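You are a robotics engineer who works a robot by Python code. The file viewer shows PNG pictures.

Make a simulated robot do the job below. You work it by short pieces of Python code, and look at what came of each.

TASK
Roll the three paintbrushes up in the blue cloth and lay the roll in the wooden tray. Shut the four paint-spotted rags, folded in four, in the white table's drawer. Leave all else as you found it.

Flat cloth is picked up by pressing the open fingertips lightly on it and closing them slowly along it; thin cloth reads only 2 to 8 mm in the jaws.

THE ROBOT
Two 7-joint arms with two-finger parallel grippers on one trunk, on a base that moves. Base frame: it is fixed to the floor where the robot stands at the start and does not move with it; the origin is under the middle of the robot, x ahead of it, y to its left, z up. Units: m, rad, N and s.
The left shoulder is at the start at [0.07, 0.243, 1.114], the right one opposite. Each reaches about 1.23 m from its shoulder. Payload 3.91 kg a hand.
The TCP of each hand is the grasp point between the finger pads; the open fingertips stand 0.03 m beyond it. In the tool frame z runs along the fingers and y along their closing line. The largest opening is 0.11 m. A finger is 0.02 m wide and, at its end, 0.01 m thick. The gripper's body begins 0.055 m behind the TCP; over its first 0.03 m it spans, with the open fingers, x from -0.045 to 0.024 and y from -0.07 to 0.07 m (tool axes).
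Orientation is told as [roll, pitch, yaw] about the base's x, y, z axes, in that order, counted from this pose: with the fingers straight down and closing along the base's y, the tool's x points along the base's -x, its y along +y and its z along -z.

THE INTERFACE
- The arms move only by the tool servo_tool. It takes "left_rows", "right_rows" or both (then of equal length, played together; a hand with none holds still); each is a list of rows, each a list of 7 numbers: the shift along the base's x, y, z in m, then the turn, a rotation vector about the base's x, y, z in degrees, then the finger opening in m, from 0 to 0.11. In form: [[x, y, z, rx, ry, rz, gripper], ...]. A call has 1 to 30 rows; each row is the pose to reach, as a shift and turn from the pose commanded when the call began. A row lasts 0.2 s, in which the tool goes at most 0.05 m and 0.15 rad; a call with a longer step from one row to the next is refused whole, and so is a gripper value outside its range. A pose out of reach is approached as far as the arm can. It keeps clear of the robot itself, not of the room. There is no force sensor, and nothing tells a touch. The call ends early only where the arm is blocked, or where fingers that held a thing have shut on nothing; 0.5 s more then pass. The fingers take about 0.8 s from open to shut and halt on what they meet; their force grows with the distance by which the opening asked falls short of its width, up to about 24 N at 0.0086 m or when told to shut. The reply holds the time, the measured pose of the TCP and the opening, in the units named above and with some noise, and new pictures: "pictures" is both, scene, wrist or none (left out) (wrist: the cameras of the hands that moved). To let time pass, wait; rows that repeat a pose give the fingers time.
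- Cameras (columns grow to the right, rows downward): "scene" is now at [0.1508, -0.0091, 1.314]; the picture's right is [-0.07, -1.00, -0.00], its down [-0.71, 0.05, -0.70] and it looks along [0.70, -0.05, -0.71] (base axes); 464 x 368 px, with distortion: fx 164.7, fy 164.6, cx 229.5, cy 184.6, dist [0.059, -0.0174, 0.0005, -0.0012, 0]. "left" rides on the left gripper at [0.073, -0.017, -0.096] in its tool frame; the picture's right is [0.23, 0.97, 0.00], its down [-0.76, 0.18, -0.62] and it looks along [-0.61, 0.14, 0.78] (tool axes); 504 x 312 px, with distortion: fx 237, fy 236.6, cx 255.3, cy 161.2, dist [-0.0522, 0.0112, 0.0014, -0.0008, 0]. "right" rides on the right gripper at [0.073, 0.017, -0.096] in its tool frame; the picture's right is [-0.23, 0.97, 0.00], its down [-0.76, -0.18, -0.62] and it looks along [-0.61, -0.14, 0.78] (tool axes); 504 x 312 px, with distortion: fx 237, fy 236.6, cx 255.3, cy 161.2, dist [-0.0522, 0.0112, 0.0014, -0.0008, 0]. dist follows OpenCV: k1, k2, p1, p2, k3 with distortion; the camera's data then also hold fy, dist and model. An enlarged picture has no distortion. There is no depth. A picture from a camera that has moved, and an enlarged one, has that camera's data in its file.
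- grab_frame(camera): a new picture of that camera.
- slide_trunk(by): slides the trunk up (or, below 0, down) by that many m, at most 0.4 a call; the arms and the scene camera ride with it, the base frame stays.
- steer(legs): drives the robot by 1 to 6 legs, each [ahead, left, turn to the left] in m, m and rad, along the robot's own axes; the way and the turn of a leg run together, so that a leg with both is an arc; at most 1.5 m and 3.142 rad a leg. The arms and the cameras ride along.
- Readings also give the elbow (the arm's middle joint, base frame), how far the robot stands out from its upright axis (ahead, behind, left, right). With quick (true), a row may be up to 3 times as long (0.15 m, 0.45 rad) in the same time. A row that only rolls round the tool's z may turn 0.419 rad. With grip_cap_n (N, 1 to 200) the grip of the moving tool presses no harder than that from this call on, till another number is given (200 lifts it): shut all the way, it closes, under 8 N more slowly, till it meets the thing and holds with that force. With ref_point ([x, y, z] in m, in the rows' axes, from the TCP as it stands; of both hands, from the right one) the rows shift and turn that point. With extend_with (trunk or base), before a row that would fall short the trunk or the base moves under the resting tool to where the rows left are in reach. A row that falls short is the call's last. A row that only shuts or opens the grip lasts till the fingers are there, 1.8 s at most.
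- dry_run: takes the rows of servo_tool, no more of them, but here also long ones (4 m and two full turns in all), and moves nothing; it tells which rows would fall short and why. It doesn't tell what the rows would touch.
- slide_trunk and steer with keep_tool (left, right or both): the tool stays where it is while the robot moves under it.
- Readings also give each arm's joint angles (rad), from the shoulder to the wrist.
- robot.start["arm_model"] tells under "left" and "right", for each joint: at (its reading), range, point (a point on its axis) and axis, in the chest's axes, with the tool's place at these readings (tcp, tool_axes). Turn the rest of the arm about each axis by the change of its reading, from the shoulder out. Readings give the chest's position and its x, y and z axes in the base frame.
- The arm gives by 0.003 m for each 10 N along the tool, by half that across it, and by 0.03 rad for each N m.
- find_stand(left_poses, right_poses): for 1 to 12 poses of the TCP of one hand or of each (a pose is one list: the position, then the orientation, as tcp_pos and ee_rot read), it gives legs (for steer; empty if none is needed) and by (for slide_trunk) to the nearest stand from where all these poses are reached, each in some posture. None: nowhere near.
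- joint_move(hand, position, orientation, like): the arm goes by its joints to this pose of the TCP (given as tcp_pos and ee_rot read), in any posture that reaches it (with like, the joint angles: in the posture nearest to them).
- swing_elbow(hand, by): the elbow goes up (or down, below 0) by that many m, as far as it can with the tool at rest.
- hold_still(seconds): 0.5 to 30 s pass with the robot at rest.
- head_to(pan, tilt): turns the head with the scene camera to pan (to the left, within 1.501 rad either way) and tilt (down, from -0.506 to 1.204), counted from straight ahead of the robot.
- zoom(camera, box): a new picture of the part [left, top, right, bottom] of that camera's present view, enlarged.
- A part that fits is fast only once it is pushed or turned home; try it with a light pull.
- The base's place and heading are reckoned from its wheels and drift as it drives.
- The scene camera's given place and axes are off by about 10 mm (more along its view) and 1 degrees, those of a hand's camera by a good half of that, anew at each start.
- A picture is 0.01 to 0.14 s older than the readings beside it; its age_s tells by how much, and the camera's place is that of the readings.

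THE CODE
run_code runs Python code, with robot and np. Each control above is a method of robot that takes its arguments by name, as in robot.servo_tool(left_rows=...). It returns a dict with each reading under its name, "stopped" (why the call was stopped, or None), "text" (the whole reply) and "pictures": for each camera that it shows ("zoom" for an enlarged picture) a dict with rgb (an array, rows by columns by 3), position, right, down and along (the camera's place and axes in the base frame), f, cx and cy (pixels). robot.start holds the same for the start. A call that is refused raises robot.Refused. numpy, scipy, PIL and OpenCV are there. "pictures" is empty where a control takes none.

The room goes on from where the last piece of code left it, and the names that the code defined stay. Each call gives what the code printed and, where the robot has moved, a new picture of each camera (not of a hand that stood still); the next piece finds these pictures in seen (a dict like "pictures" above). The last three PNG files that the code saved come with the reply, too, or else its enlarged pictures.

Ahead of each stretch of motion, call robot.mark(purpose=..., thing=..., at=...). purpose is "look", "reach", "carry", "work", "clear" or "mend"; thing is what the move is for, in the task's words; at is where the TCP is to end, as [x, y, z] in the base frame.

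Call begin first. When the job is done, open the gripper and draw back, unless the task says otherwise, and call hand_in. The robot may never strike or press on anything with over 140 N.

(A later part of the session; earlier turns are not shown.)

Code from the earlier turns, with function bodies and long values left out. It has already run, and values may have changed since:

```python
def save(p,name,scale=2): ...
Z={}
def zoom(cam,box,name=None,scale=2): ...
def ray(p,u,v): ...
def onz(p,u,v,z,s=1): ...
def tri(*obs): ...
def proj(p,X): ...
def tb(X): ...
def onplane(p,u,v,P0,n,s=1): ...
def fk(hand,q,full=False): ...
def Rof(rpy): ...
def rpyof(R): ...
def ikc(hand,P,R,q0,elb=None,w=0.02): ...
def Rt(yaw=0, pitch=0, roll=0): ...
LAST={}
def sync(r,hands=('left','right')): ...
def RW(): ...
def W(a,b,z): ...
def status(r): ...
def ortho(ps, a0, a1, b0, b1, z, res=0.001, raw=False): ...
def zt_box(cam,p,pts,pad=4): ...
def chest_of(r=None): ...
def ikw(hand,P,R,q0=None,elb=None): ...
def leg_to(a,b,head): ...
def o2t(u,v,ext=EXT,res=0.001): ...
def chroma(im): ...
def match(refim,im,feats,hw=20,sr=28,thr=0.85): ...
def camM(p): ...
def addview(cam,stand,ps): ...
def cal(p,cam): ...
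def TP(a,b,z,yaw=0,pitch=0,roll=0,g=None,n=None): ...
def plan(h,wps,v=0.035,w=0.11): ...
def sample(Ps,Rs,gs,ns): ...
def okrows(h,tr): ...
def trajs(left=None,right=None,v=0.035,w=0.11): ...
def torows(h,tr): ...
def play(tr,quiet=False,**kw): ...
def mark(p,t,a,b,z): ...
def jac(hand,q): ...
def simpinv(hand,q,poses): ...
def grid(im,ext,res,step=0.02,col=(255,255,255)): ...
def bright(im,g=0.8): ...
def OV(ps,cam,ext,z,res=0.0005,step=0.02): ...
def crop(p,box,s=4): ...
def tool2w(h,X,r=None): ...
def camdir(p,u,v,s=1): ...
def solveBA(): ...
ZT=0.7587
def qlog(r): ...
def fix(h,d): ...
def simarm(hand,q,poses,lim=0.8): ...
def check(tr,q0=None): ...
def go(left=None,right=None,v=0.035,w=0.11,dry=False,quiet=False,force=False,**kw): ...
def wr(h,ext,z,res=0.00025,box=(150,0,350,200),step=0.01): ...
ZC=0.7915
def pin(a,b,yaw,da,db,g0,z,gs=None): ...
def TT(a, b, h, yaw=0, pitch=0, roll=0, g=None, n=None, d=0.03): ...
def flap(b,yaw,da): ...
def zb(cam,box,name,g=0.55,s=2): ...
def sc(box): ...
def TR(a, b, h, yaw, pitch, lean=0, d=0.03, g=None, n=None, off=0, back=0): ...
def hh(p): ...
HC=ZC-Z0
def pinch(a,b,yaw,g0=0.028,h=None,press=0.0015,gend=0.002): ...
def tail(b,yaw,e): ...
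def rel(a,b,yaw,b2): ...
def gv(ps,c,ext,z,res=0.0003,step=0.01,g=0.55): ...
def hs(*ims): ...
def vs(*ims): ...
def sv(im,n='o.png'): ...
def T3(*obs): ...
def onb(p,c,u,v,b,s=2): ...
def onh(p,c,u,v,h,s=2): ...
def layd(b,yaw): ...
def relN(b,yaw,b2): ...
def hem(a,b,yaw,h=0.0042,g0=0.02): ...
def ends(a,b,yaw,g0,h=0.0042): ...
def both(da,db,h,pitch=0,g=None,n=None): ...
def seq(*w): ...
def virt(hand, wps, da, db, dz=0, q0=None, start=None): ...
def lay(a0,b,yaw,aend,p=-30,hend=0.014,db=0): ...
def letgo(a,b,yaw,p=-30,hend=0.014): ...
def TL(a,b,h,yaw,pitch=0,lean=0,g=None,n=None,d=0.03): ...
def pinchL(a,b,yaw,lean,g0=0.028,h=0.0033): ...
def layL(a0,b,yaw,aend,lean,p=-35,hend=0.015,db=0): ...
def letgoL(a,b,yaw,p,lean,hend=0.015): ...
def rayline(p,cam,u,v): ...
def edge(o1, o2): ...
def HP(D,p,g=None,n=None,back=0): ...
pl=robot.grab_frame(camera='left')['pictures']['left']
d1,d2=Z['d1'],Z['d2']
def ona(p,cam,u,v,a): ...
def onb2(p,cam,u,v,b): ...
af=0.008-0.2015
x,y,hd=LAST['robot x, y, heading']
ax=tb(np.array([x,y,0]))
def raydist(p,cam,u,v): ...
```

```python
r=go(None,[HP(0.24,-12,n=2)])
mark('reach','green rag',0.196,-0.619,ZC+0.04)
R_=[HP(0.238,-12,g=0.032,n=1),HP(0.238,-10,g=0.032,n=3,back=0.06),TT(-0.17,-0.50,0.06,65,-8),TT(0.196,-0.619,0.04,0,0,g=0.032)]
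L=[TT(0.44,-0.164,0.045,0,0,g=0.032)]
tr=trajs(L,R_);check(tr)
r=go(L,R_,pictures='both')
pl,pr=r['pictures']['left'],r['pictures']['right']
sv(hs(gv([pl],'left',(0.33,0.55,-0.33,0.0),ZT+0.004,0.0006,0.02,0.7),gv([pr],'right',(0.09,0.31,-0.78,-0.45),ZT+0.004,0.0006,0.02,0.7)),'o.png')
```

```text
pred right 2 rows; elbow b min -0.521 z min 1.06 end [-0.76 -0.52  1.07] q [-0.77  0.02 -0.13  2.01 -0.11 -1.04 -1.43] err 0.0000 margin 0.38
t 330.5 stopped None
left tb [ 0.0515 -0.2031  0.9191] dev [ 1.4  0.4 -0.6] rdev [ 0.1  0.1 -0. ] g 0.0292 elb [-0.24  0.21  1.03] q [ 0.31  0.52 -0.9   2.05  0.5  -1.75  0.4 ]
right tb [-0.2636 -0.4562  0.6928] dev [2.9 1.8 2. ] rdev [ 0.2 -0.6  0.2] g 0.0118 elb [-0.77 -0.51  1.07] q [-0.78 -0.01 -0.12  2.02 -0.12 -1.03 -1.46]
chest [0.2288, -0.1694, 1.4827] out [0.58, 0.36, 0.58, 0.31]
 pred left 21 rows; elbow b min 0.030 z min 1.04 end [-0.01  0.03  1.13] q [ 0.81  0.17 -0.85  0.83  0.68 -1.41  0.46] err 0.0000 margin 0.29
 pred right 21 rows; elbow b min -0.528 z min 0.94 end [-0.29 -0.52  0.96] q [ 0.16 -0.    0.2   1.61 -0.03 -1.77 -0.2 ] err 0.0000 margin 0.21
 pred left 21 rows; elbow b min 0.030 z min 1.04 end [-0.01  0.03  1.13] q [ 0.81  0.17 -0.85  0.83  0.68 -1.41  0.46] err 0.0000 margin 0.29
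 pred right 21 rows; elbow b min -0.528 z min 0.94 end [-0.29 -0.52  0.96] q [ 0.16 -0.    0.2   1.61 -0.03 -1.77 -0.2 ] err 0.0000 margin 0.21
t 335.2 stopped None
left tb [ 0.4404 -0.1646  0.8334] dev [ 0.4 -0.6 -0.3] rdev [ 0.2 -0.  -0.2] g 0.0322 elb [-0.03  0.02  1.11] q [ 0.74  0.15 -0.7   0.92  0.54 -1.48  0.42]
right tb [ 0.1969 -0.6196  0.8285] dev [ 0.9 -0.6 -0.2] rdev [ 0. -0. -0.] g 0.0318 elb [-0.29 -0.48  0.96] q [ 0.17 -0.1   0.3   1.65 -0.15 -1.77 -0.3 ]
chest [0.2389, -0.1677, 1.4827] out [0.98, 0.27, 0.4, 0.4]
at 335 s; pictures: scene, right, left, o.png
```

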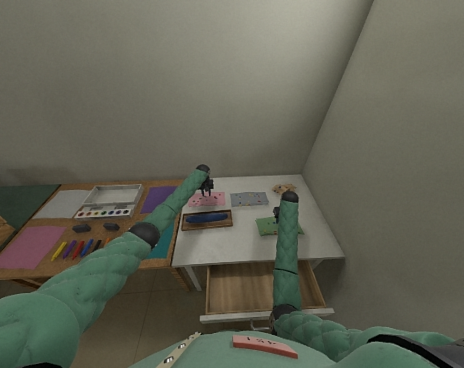

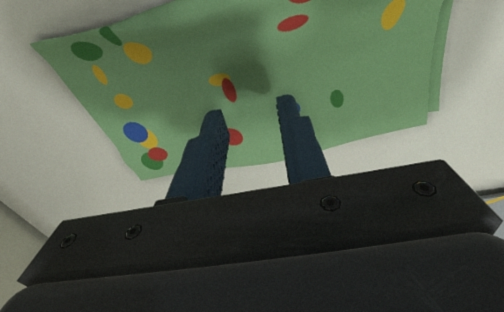

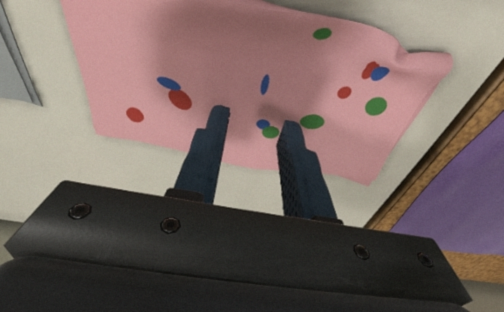

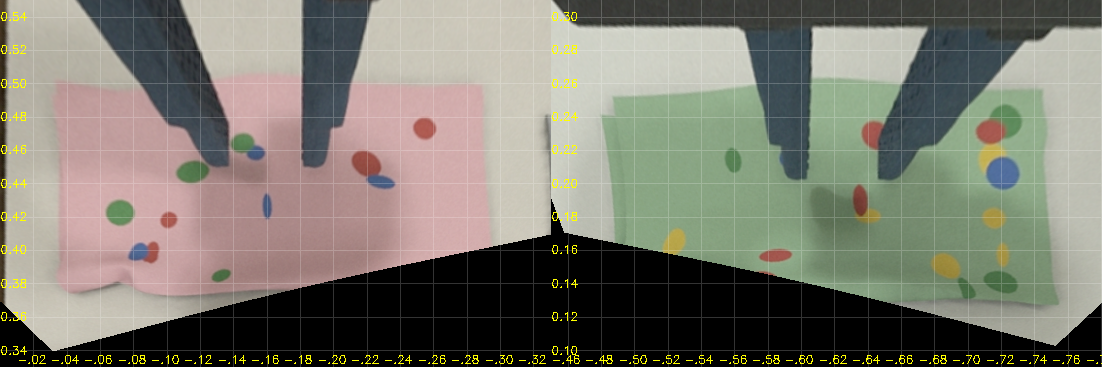

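```python
mark('reach','green rag',0.194,-0.618,ZC)
r=go(None,pinch(0.194,-0.618,0,g0=0.032,h=HC+0.001,press=0.0018,gend=0.0),grip_cap_n=10)
mark('work','green rag',0.194,-0.618,ZC+0.15)
r=go(None,[TT(0.194,-0.618,0.05,0,n=3)],pictures='both')
zb('right',[60,0,460,200],'r',0.55);zb('scene',[245,190,315,250],'c',0.7)
```

```text
pred right 7 rows; elbow b min -0.530 z min 0.95 end [-0.3  -0.53  0.95] q [ 0.14  0.01  0.18  1.57 -0.01 -1.7  -0.18] err 0.0000 margin 0.27
t 338.5 stopped None
left tb [ 0.441  -0.1648  0.8329] dev [ 1.  -0.8 -0.8] rdev [ 0.1  0.1 -0.2] g 0.0322 elb [-0.03  0.02  1.11] q [ 0.75  0.14 -0.7   0.91  0.54 -1.48  0.42]
right tb [ 0.1963 -0.6187  0.792 ] dev [ 2.3 -0.7  1.3] rdev [-0.2  0.2  0.1] g 0.0024 elb [-0.29 -0.48  0.96] q [ 0.16 -0.1   0.3   1.58 -0.14 -1.7  -0.3 ]
chest [0.2382, -0.1678, 1.4827] out [0.98, 0.27, 0.39, 0.4]
 pred right 3 rows; elbow b min -0.511 z min 0.95 end [-0.29 -0.51  0.95] q [ 0.15 -0.03  0.22  1.65 -0.06 -1.79 -0.22] err 0.0000 margin 0.21
t 339.5 stopped None
left tb [ 0.441  -0.1644  0.8327] dev [ 1.  -0.4 -1. ] rdev [ 0.1  0.1 -0.2] g 0.0322 elb [-0.03  0.02  1.11] q [ 0.74  0.15 -0.7   0.91  0.54 -1.48  0.42]
right tb [ 0.1958 -0.6179  0.8376] dev [ 1.8  0.1 -1.1] rdev [-0.1  0.2  0.1] g 0.0022 elb [-0.29 -0.47  0.96] q [ 0.17 -0.11  0.3   1.67 -0.16 -1.79 -0.31]
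chest [0.2387, -0.1673, 1.4823] out [0.98, 0.27, 0.39, 0.4]
at 340 s; pictures: scene, right, r.png, c.png
```

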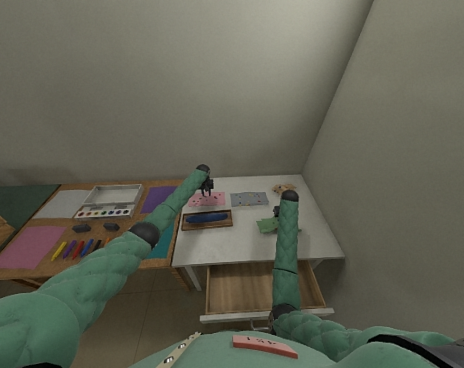

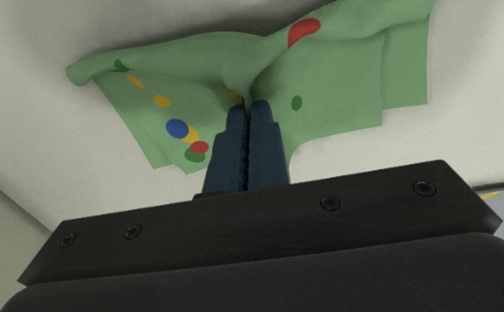

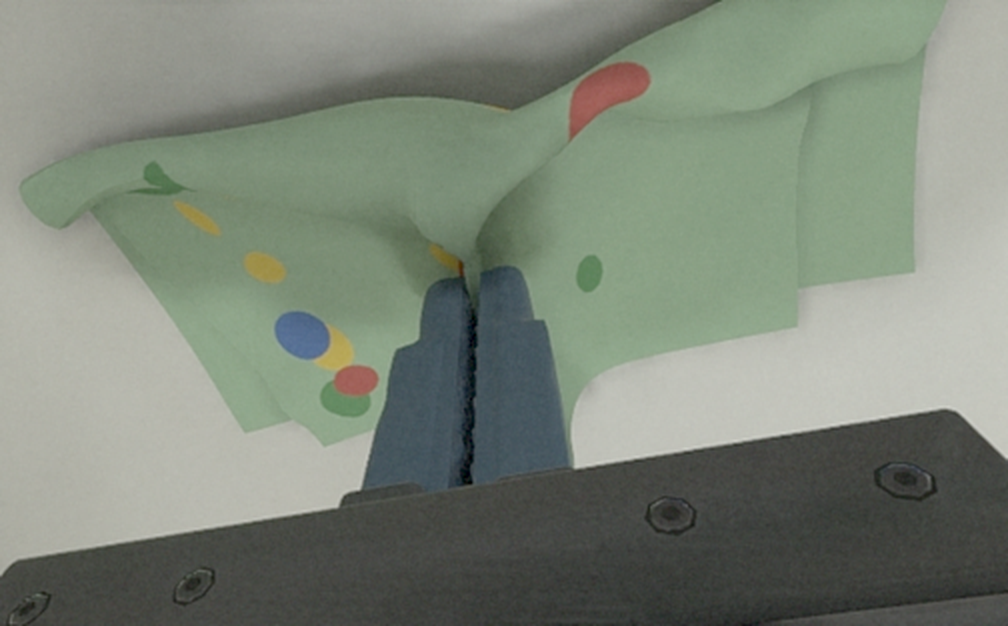

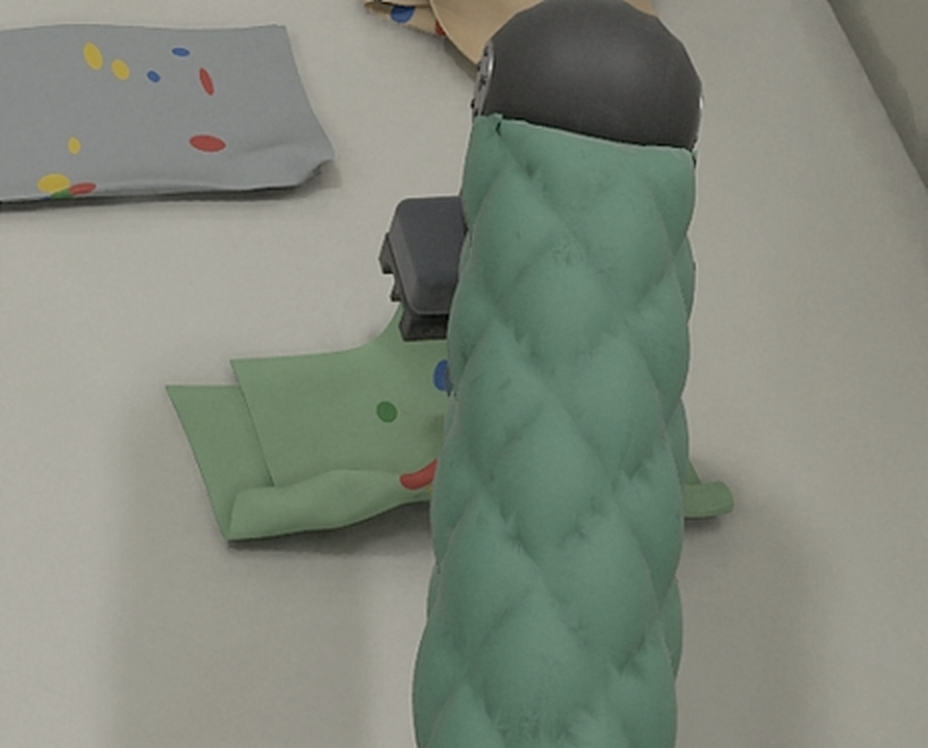

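```python
mark('mend','green rag',0.15,-0.618,ZC+0.04)
R_=[TT(0.195,-0.618,0.008,0,n=4),TT(0.195,-0.618,0.0028,0,n=1),TT(0.195,-0.618,0.0028,0,g=0.016,n=1),TT(0.195,-0.618,0.0028,0,g=0.03,n=1),TT(0.195,-0.618,0.0028,0,g=0.044,n=1),TT(0.195,-0.618,0.003,0,g=0.056,n=1),TT(0.192,-0.618,0.022,0,g=0.06,n=2),TT(0.15,-0.618,0.045,0,g=0.07,n=3)]
r=go(None,R_,pictures='both')
pr=r['pictures']['right'];zb('right',[30,0,480,200],'r',0.55)
sv(gv([pr,Z['r']],'right',(0.09,0.31,-0.78,-0.45),ZT+0.004,0.0004,0.01,0.7),'o.png')
```

```text
pred right 14 rows; elbow b min -0.533 z min 0.95 end [-0.34 -0.53  0.95] q [ 0.06  0.01  0.18  1.74  0.01 -1.8  -0.17] err 0.0000 margin 0.21
t 343.4 stopped None
left tb [ 0.4409 -0.1646  0.8333] dev [ 0.9 -0.6 -0.4] rdev [ 0.1 -0.  -0.2] g 0.0322 elb [-0.03  0.02  1.11] q [ 0.75  0.14 -0.7   0.91  0.54 -1.48  0.42]
right tb [ 0.1508 -0.6184  0.833 ] dev [ 0.8 -0.4 -0.7] rdev [-0.2 -0.1  0.1] g 0.07 elb [-0.33 -0.47  0.95] q [ 0.09 -0.12  0.3   1.75 -0.14 -1.79 -0.32]
chest [0.2376, -0.168, 1.4825] out [0.98, 0.27, 0.39, 0.4]
at 343 s; pictures: scene, right, r.png, o.png
```

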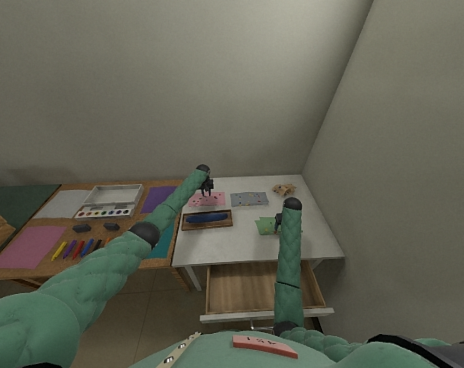

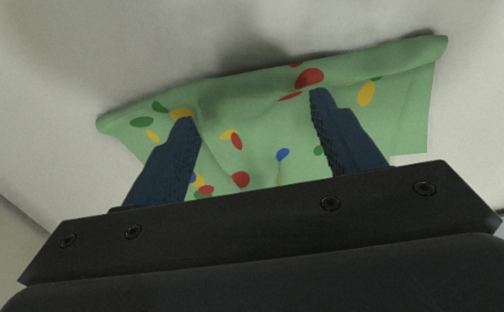

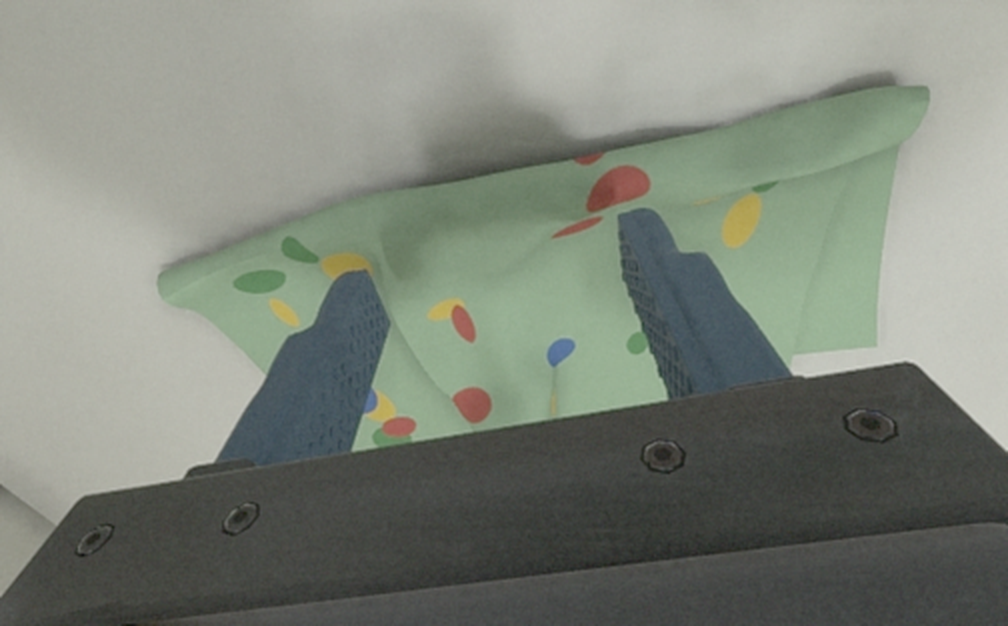

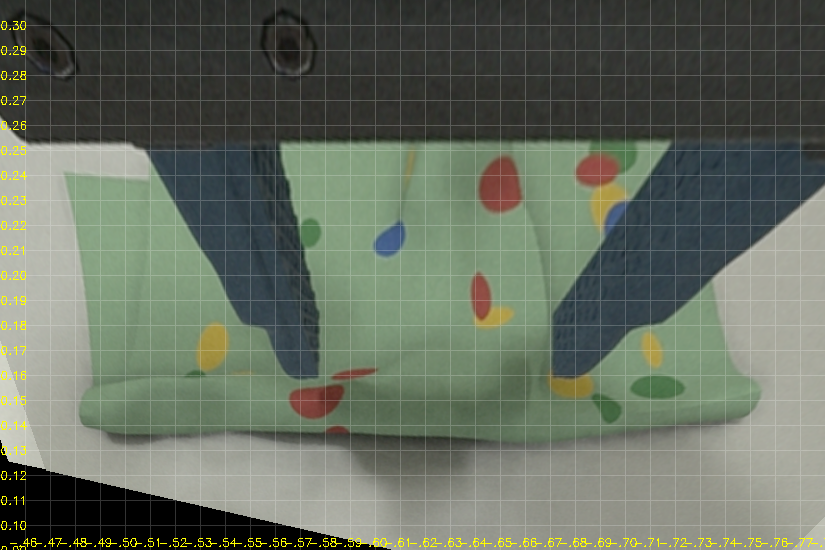

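```python
mark('reach','pink rag',0.378,-0.1635,ZC)
def ridge(a,b,yaw=0,g0=0.07,h=0.0024):
    gs=list(np.arange(g0-0.011,0.006,-0.011))+[0.0]
    return [TT(a,b,0.018,yaw,g=g0,n=3),TT(a,b,h,yaw,n=2)]+[TT(a,b,h,yaw,g=float(g),n=1) for g in gs]
r=go(ridge(0.379,-0.1635),[TT(0.225,-0.75,0.05,0,0,g=0.02,n=6)],grip_cap_n=10,pictures='both')
zb('left',[30,0,480,200],'l',0.55);zb('scene',[180,175,240,223],'c',0.7);zb('scene',[245,195,315,250],'c2',0.7)
```

```text
pred left 11 rows; elbow b min 0.035 z min 1.07 end [-0.07  0.04  1.07] q [ 0.63  0.19 -0.71  1.03  0.52 -1.46  0.47] err 0.0000 margin 0.51
 pred right 11 rows; elbow b min -0.578 z min 0.95 end [-0.24 -0.58  0.97] q [ 0.25  0.09  0.35  1.5  -0.   -1.76 -0.36] err 0.0000 margin 0.21
t 349.5 stopped None
left tb [ 0.3807 -0.1647  0.7927] dev [ 1.7 -1.2  1.6] rdev [ 0.2 -0.3 -0.1] g 0.0042 elb [-0.08  0.04  1.07] q [ 0.62  0.19 -0.7   1.06  0.51 -1.47  0.47]
right tb [ 0.2267 -0.7497  0.8377] dev [ 1.7  0.3 -1. ] rdev [ 0.1  0.3 -0. ] g 0.0188 elb [-0.24 -0.56  0.97] q [ 0.26  0.04  0.39  1.51 -0.06 -1.77 -0.4 ]
chest [0.2385, -0.1689, 1.4831] out [0.92, 0.27, 0.42, 0.53]
at 350 s; pictures: scene, right, left, l.png, c.png, c2.png
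```

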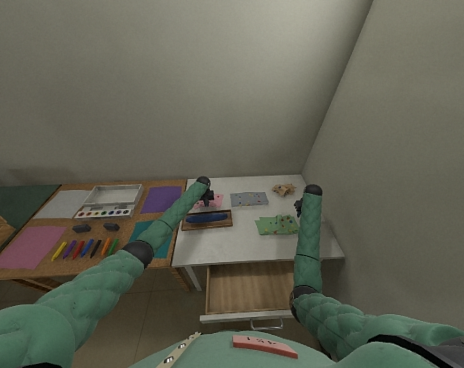

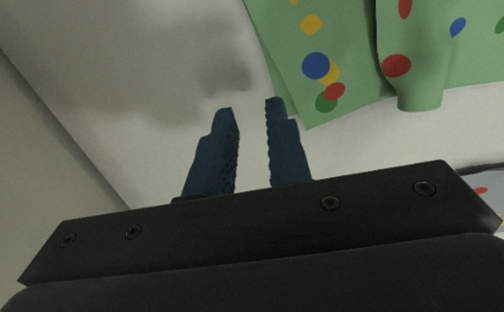

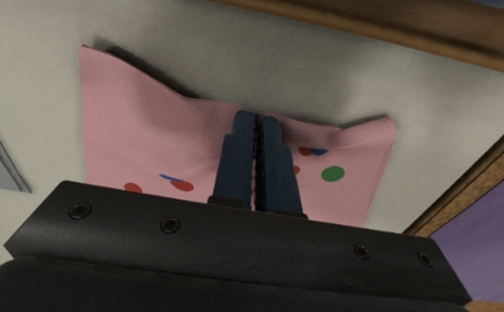

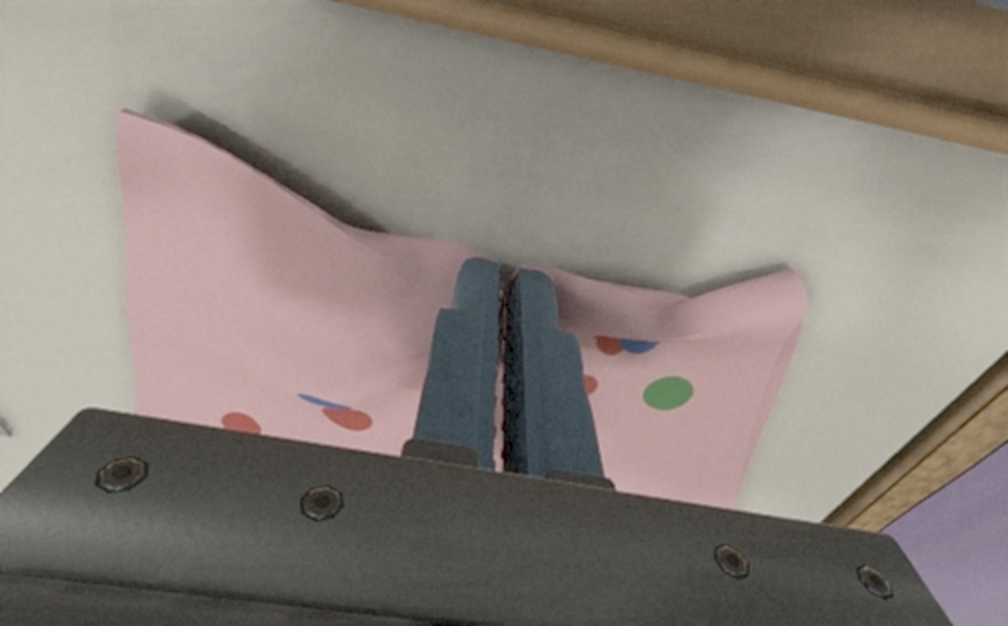

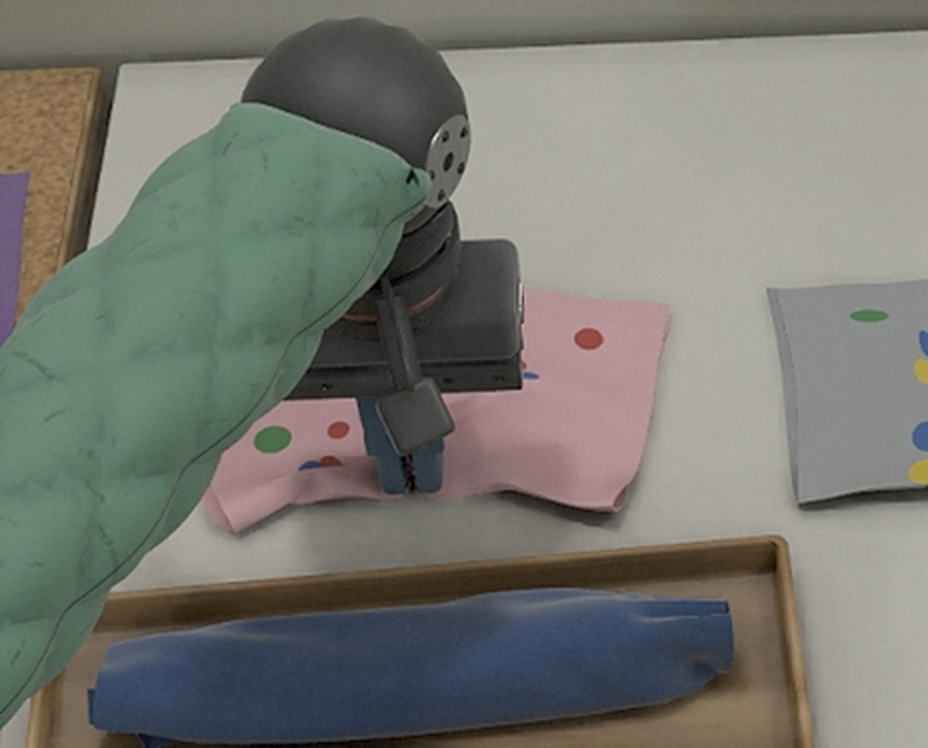

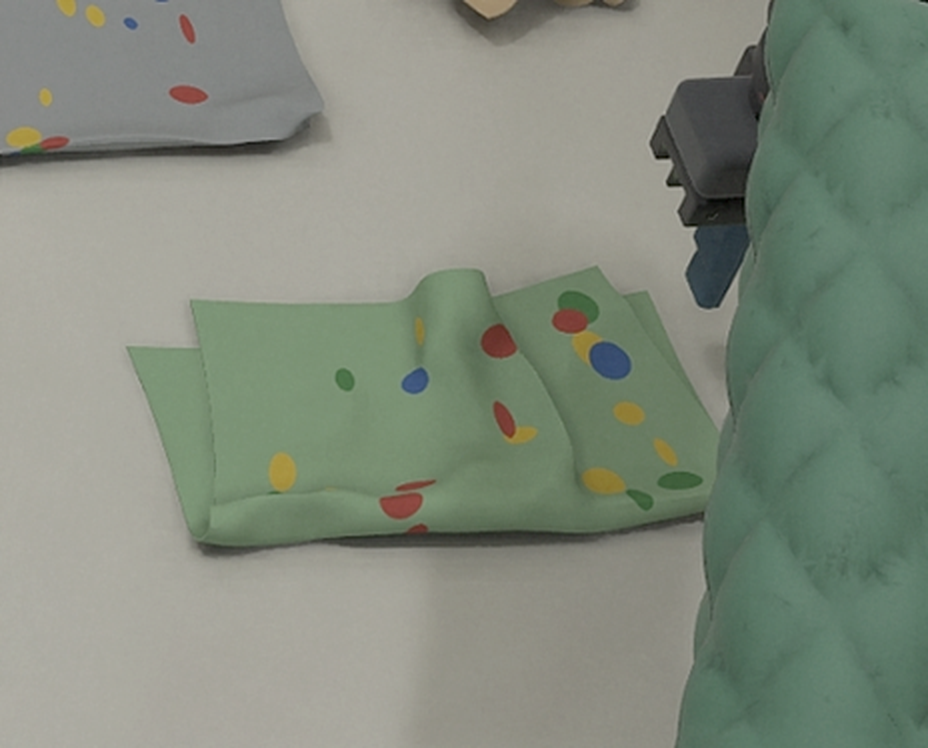

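```python
mark('reach','pink rag',0.437,-0.1635,ZC+0.004)
L=[TT(0.379,-0.1635,0.007,0,g=0.016,n=1),TT(0.384,-0.1635,0.010,0,g=0.034,n=1),TT(0.434,-0.1635,0.010,0,g=0.042,n=4)]
r=go(L,None,pictures='both')
zb('left',[60,0,450,200],'l',0.55);zb('scene',[180,172,240,220],'c',0.7)
```

```text
pred left 6 rows; elbow b min 0.006 z min 1.07 end [-0.02  0.01  1.1 ] q [ 0.74  0.12 -0.69  0.81  0.53 -1.4   0.39] err 0.0000 margin 0.52
t 352.0 stopped None
left tb [ 0.4351 -0.1637  0.7978] dev [ 1.1 -0.2 -0.9] rdev [-0.1  0.2 -0.2] g 0.0428 elb [-0.03  0.01  1.1 ] q [ 0.73  0.13 -0.69  0.85  0.52 -1.42  0.4 ]
right tb [ 0.2263 -0.75    0.8384] dev [ 1.3 -0.  -0.3] rdev [ 0.1  0.2 -0. ] g 0.0188 elb [-0.24 -0.56  0.97] q [ 0.26  0.04  0.4   1.52 -0.06 -1.77 -0.4 ]
chest [0.2399, -0.1687, 1.483] out [0.97, 0.27, 0.38, 0.53]
at 352 s; pictures: scene, left, l.png, c.png
```

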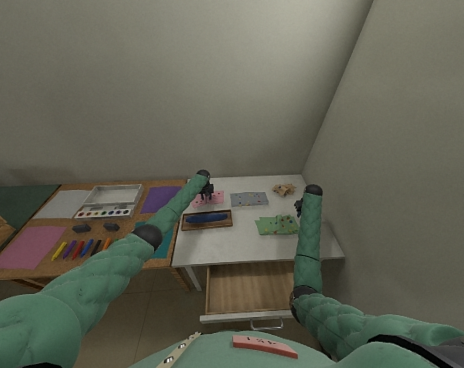

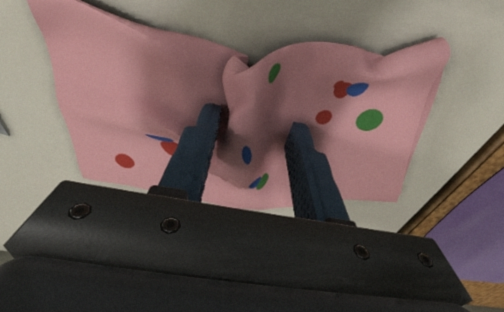

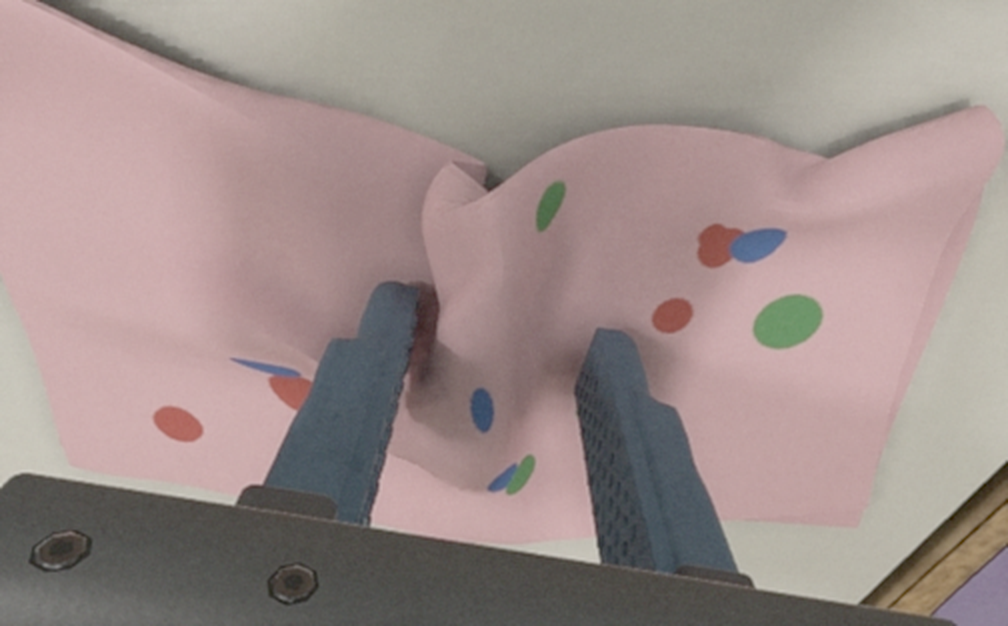

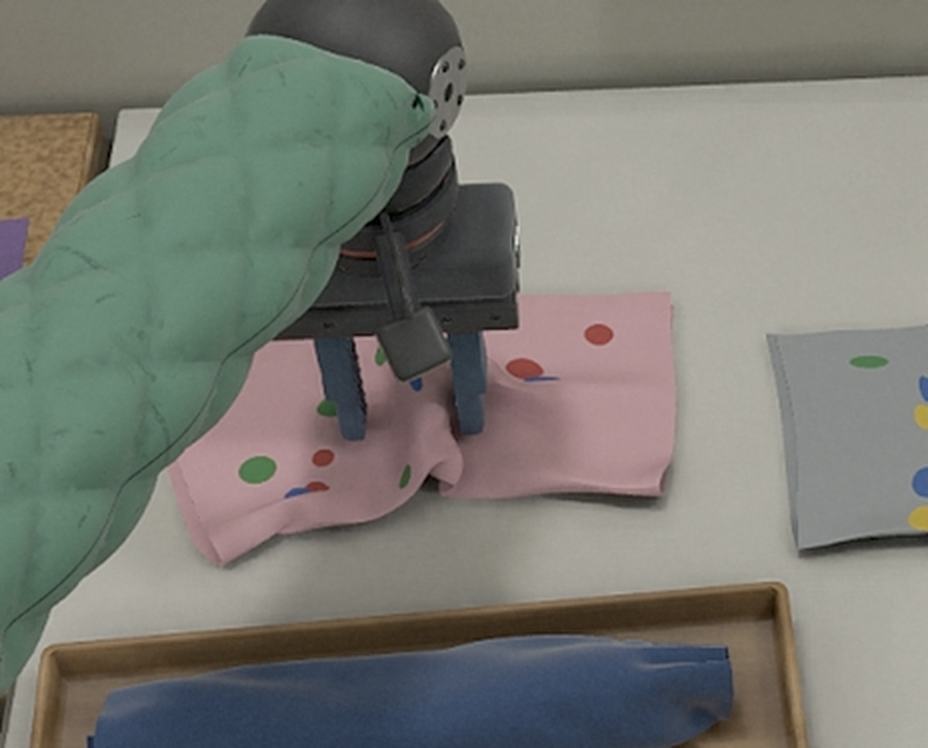

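```python
pl=r['pictures']['left']
sv(vs(gv([pl,Z['l']],'left',(0.34,0.55,-0.32,-0.02),ZT+0.005,0.0004,0.01,0.7),gv([Z['c']],'scene',(0.34,0.55,-0.32,-0.02),ZT+0.005,0.0004,0.01,0.7)),'o.png')
print(T3((Z['c'],'scene',417,383),(Z['l'],'left',482,410)),T3((Z['c'],'scene',405,476),(Z['l'],'left',551,205)),T3((Z['c'],'scene',459,482),(Z['l'],'left',447,165)))
```

```text
(array([ 0.4666, -0.1628, -0.0043]), [0.0005, 0.0005]) (array([ 0.3981, -0.1617,  0.0123]), [0.0005, 0.0005]) (array([ 0.3971, -0.1849,  0.0067]), [0.001, 0.001])
at 352 s; pictures: o.png
```

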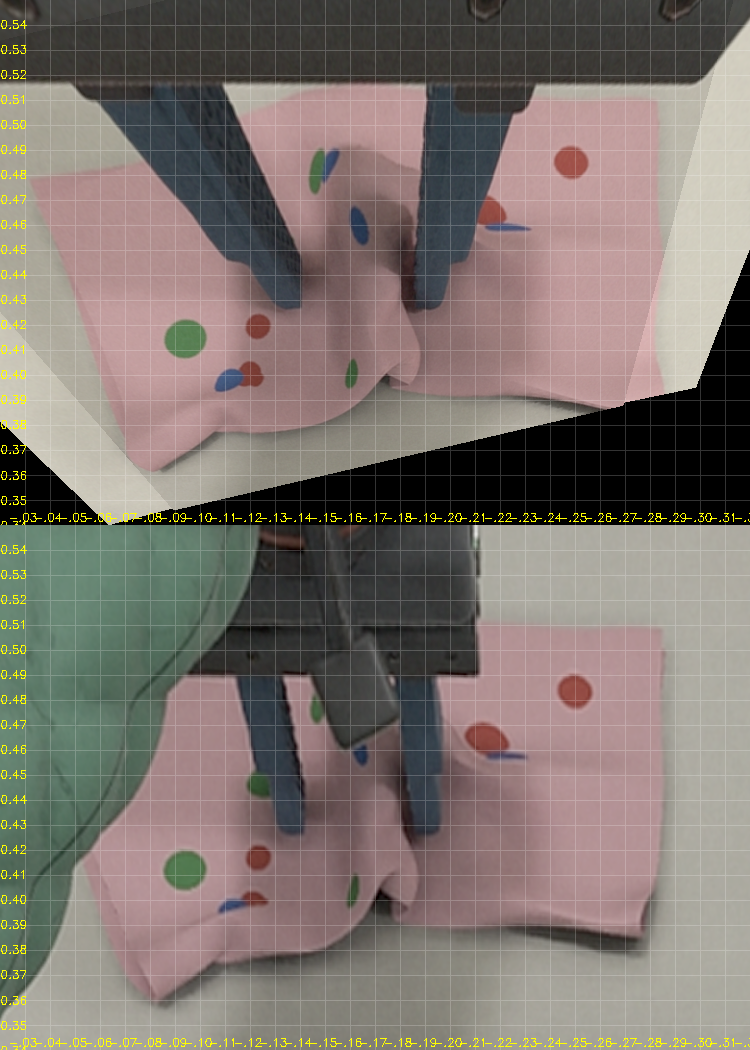

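```python
mark('reach','pink rag',0.42,-0.063,ZC+0.03)
L=[TT(0.434,-0.1635,0.04,0,g=0.044,n=2),TT(0.42,-0.064,0.035,-18,g=0.034,n=5)]
r=go(L,None,pictures='both')
pl=r['pictures']['left'];zb('left',[100,0,400,200],'l',0.55);zb('scene',[180,172,240,220],'c',0.7)
pr=robot.grab_frame(camera='right')['pictures']['right'];zb('right',[200,0,500,200],'r',0.55)
sv(hs(gv([pl,Z['l']],'left',(0.34,0.55,-0.2,0.0),ZT+0.004,0.0004,0.01,0.7),gv([Z['c2'],Z['r']],'right',(0.11,0.32,-0.80,-0.6),ZT+0.004,0.0004,0.01,0.7) if False else gv([pr,Z['r']],'right',(0.11,0.32,-0.80,-0.6),ZT+0.004,0.0004,0.01,0.7)),'o.png')
save(dict(rgb=bright(np.asarray(Z['l']['rgb']),0.55)),'l.png',2)
```

```text
pred left 7 rows; elbow b min 0.014 z min 1.10 end [-0.05  0.1   1.1 ] q [ 0.7   0.29 -0.7   0.99  0.62 -1.46  0.06] err 0.0000 margin 0.53
t 354.1 stopped None
left tb [ 0.4213 -0.0636  0.8235] dev [ 1.3  0.4 -0.2] rdev [ 0.1  0.2 -0.2] g 0.0358 elb [-0.05  0.1   1.1 ] q [ 0.7   0.3  -0.71  1.01  0.63 -1.47  0.06]
right tb [ 0.2265 -0.7493  0.8385] dev [ 1.5  0.7 -0.2] rdev [ 0.1  0.3 -0. ] g 0.0188 elb [-0.24 -0.56  0.97] q [ 0.26  0.04  0.4   1.52 -0.06 -1.77 -0.4 ]
chest [0.2393, -0.1678, 1.4828] out [0.96, 0.27, 0.47, 0.53]
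at 354 s; pictures: scene, left, r.png, o.png, l.png
```

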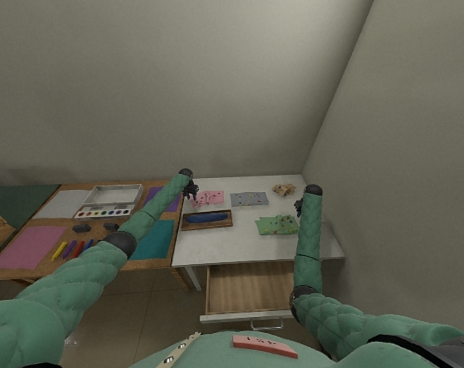

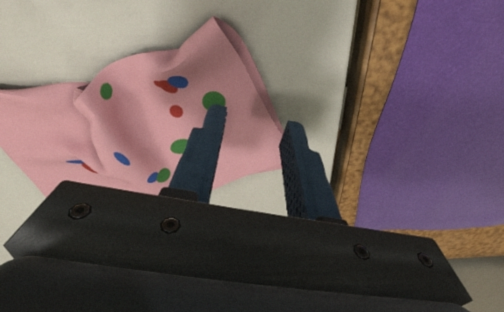

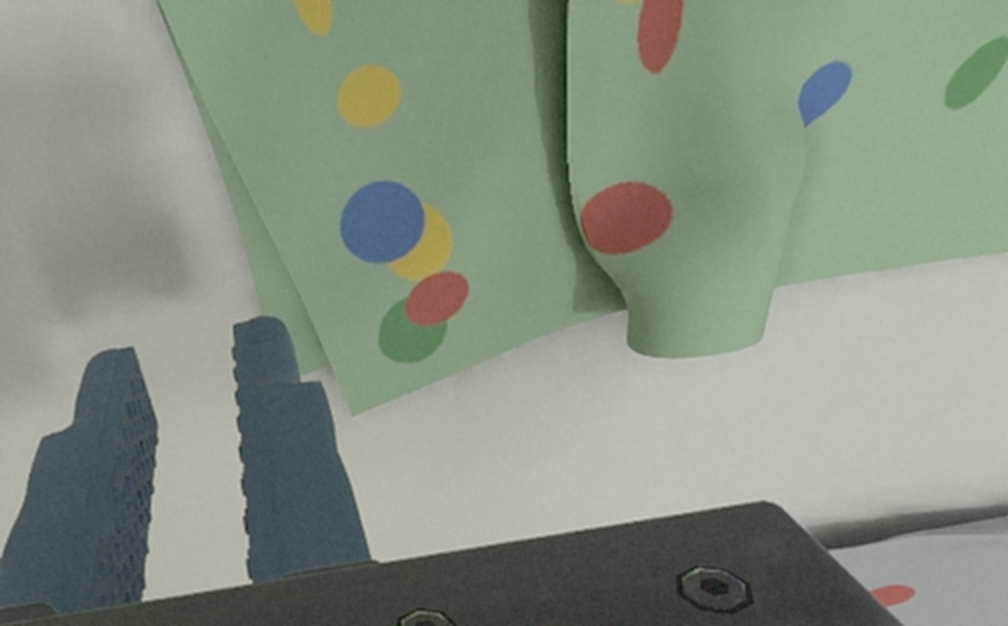

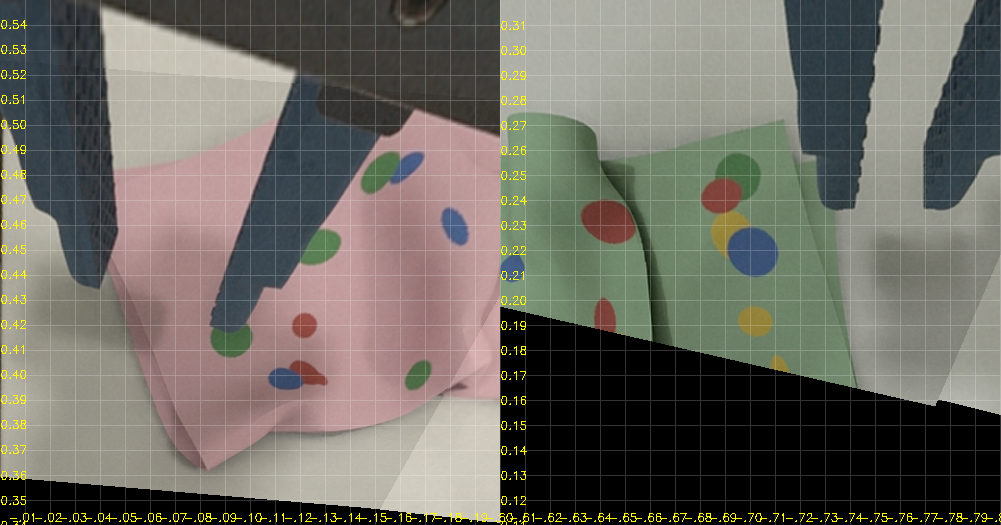

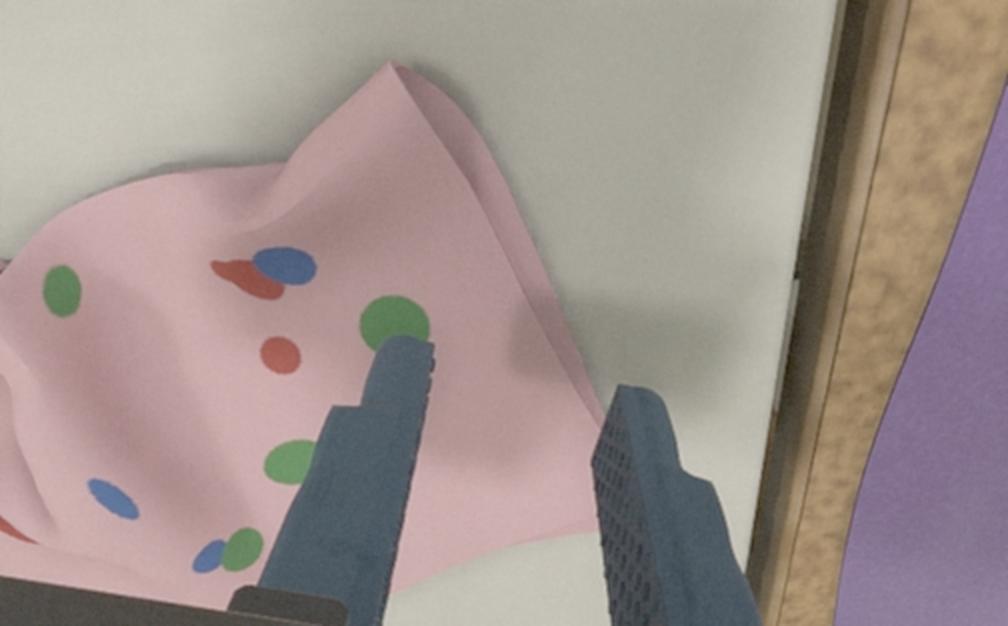

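```python
def straddle(ea,eb,yaw,s,g0=0.028,out=0.003,h0=0.0012,hover=0.016):
    # edge point (ea,eb); s=+1: outside is to the left of the rag, -1: to the right; the inner finger stays put
    nrm=s*np.array([-np.sin(np.radians(yaw)),np.cos(np.radians(yaw))]);inner=np.array([ea,eb])+(out-g0)*nrm
    def wp(g,h,lean,n,gg=None):
        c=inner+nrm*g/2;return TL(c[0],c[1],h,yaw,0,s*lean,g=g if gg is None else gg,n=n)
    w=[wp(g0,hover,4,4),wp(g0,h0,4,3)]
    for g,le in ((0.8,4.5),(0.6,5.5),(0.42,6.5)): w.append(wp(g0*g,h0,le,1))
    w.append(wp(0.005,h0,7,1,0.0));return w,inner+nrm*0.0025
w,cP=straddle(0.42,-0.052,20,+1)
mark('reach','pink rag',cP[0],cP[1],ZC)
r=go(w,None,grip_cap_n=10)
zb('left',[170,60,340,170],'l0',0.55)
r=go([TL(cP[0],cP[1]-0.008,0.045,20,0,5,n=3)],None,pictures='both')
zb('left',[100,0,400,200],'l',0.55);zb('scene',[180,172,240,220],'c',0.7)
```

```text
pred left 12 rows; elbow b min 0.065 z min 1.08 end [-0.06  0.07  1.08] q [ 0.65  0.22 -0.54  0.91  0.58 -1.36  0.6 ] err 0.0000 margin 0.55
t 357.0 stopped None
left tb [ 0.4268 -0.0669  0.7925] dev [0.4 2.8 2.8] rdev [ 0.8  0.2 -0. ] g 0.0136 elb [-0.07  0.07  1.08] q [ 0.65  0.23 -0.55  0.94  0.58 -1.38  0.61]
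right tb [ 0.2264 -0.7489  0.8387] dev [ 1.4  1.1 -0. ] rdev [-0.   0.2  0.1] g 0.0188 elb [-0.24 -0.56  0.97] q [ 0.26  0.04  0.39  1.51 -0.06 -1.77 -0.4 ]
chest [0.2369, -0.1681, 1.4825] out [0.95, 0.27, 0.44, 0.53]
 pred left 3 rows; elbow b min 0.068 z min 1.08 end [-0.06  0.07  1.08] q [ 0.67  0.23 -0.56  0.99  0.57 -1.46  0.66] err 0.0000 margin 0.55
t 358.8 stopped None
left tb [ 0.4275 -0.0787  0.8329] dev [ 0.7  0.  -0.7] rdev [-0.2  0.1  0.1] g 0.0028 elb [-0.07  0.08  1.08] q [ 0.65  0.24 -0.55  1.03  0.57 -1.47  0.66]
right tb [ 0.2266 -0.7494  0.8385] dev [ 1.6  0.6 -0.2] rdev [ 0.1  0.3 -0. ] g 0.0188 elb [-0.24 -0.56  0.97] q [ 0.26  0.04  0.4   1.52 -0.06 -1.77 -0.4 ]
chest [0.2395, -0.1678, 1.4824] out [0.96, 0.27, 0.44, 0.53]
at 359 s; pictures: scene, left, l0.png, l.png, c.png
```

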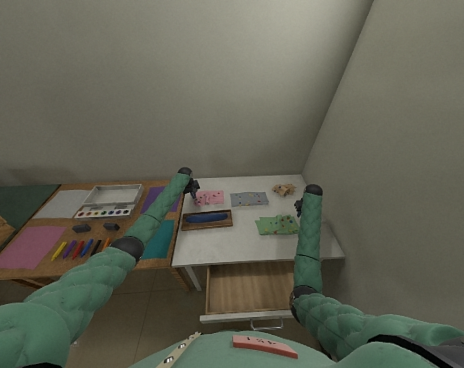

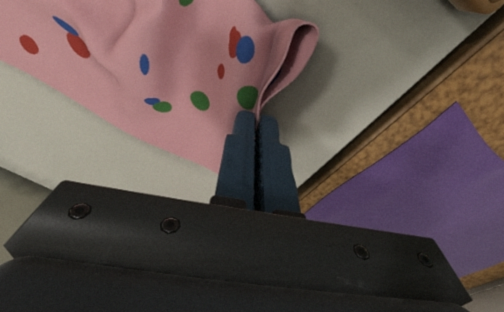

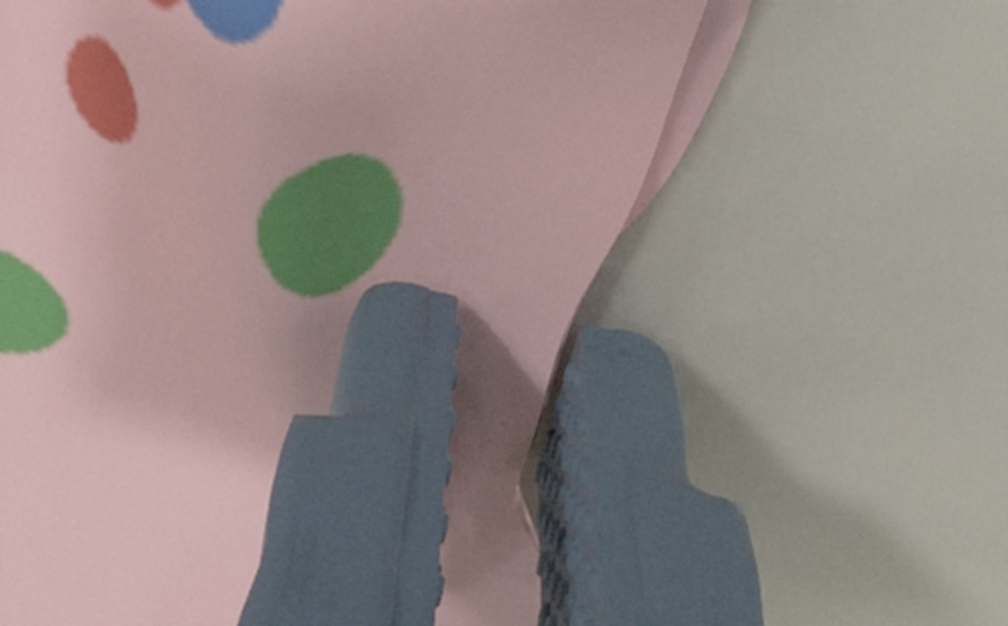

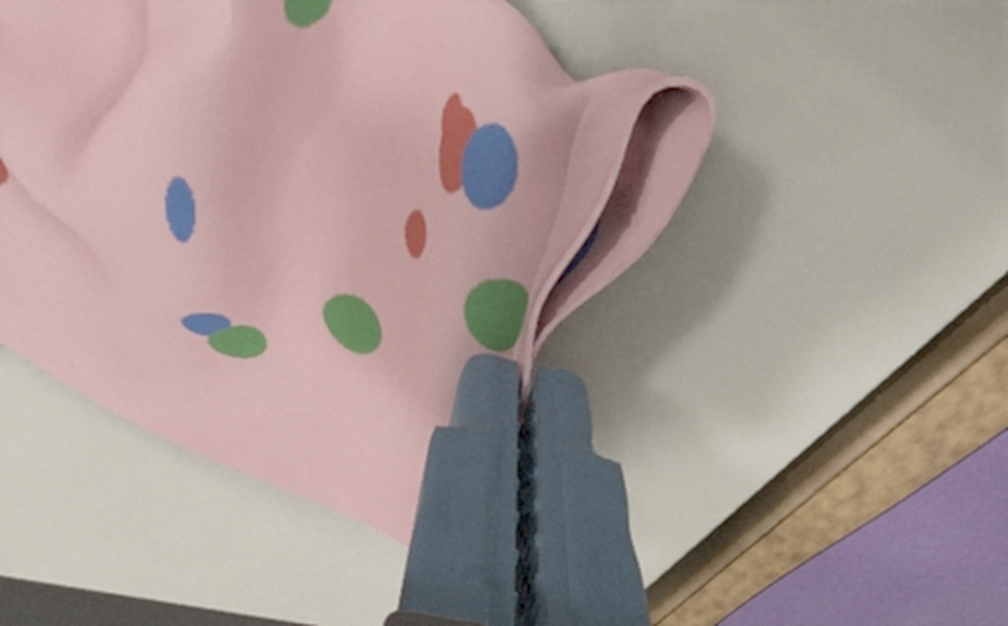

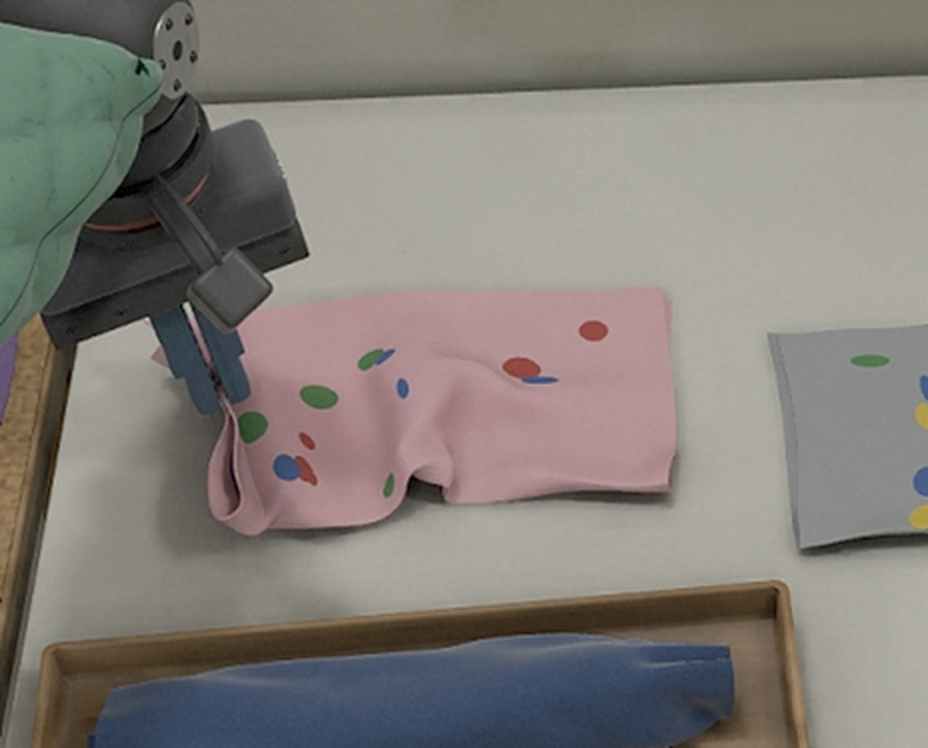

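```python
mark('carry','pink rag',-0.085,-0.34,ZT+0.17)
L=[TL(0.432,-0.11,0.14,14,0,3,n=3),TL(0.425,-0.17,0.31,0,0,0,n=5)]
L2=[TT(0.15,-0.27,0.315,0),TT(-0.05,-0.32,0.28,0),TT(-0.088,-0.33,0.17,0)]
r=go(L+L2,None,dry=True)
```

```text
pred left 27 rows; elbow b min 0.076 z min 1.09 end [-0.01  0.16  1.17] q [ 0.92  0.44 -1.73  2.18  0.84 -1.57  1.79] err 0.0000 margin 0.16
27 rows every row is in reach
at 359 s; pictures: scene
```

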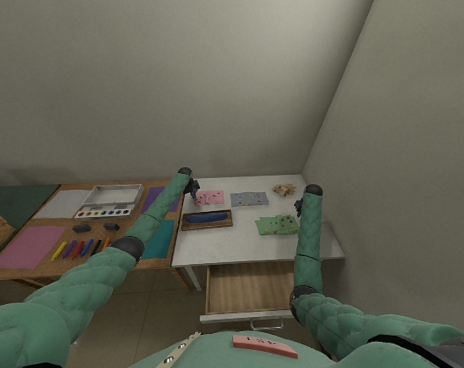

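```python
r=go(L,None,pictures='both')
zb('left',[100,0,400,200],'l',0.55);zb('scene',[170,135,260,225],'c',0.7)
```

```text
pred left 8 rows; elbow b min 0.076 z min 1.09 end [0.02 0.11 1.18] q [ 0.91  0.31 -0.8   1.33  0.8  -1.84  0.65] err 0.0000 margin 0.17
t 361.2 stopped None
left tb [ 0.4257 -0.1704  1.0986] dev [ 0.7 -0.4 -0.1] rdev [ 0.2  0.1 -0. ] g 0.0028 elb [0.   0.07 1.15] q [ 0.84  0.24 -0.64  1.35  0.65 -1.92  0.58]
right tb [ 0.2265 -0.7497  0.8383] dev [ 1.5  0.3 -0.4] rdev [ 0.1  0.3 -0. ] g 0.0188 elb [-0.24 -0.56  0.97] q [ 0.26  0.04  0.4   1.52 -0.06 -1.77 -0.4 ]
chest [0.2401, -0.1682, 1.4827] out [0.97, 0.27, 0.44, 0.53]
at 363 s; pictures: scene, left, l.png, c.png
```

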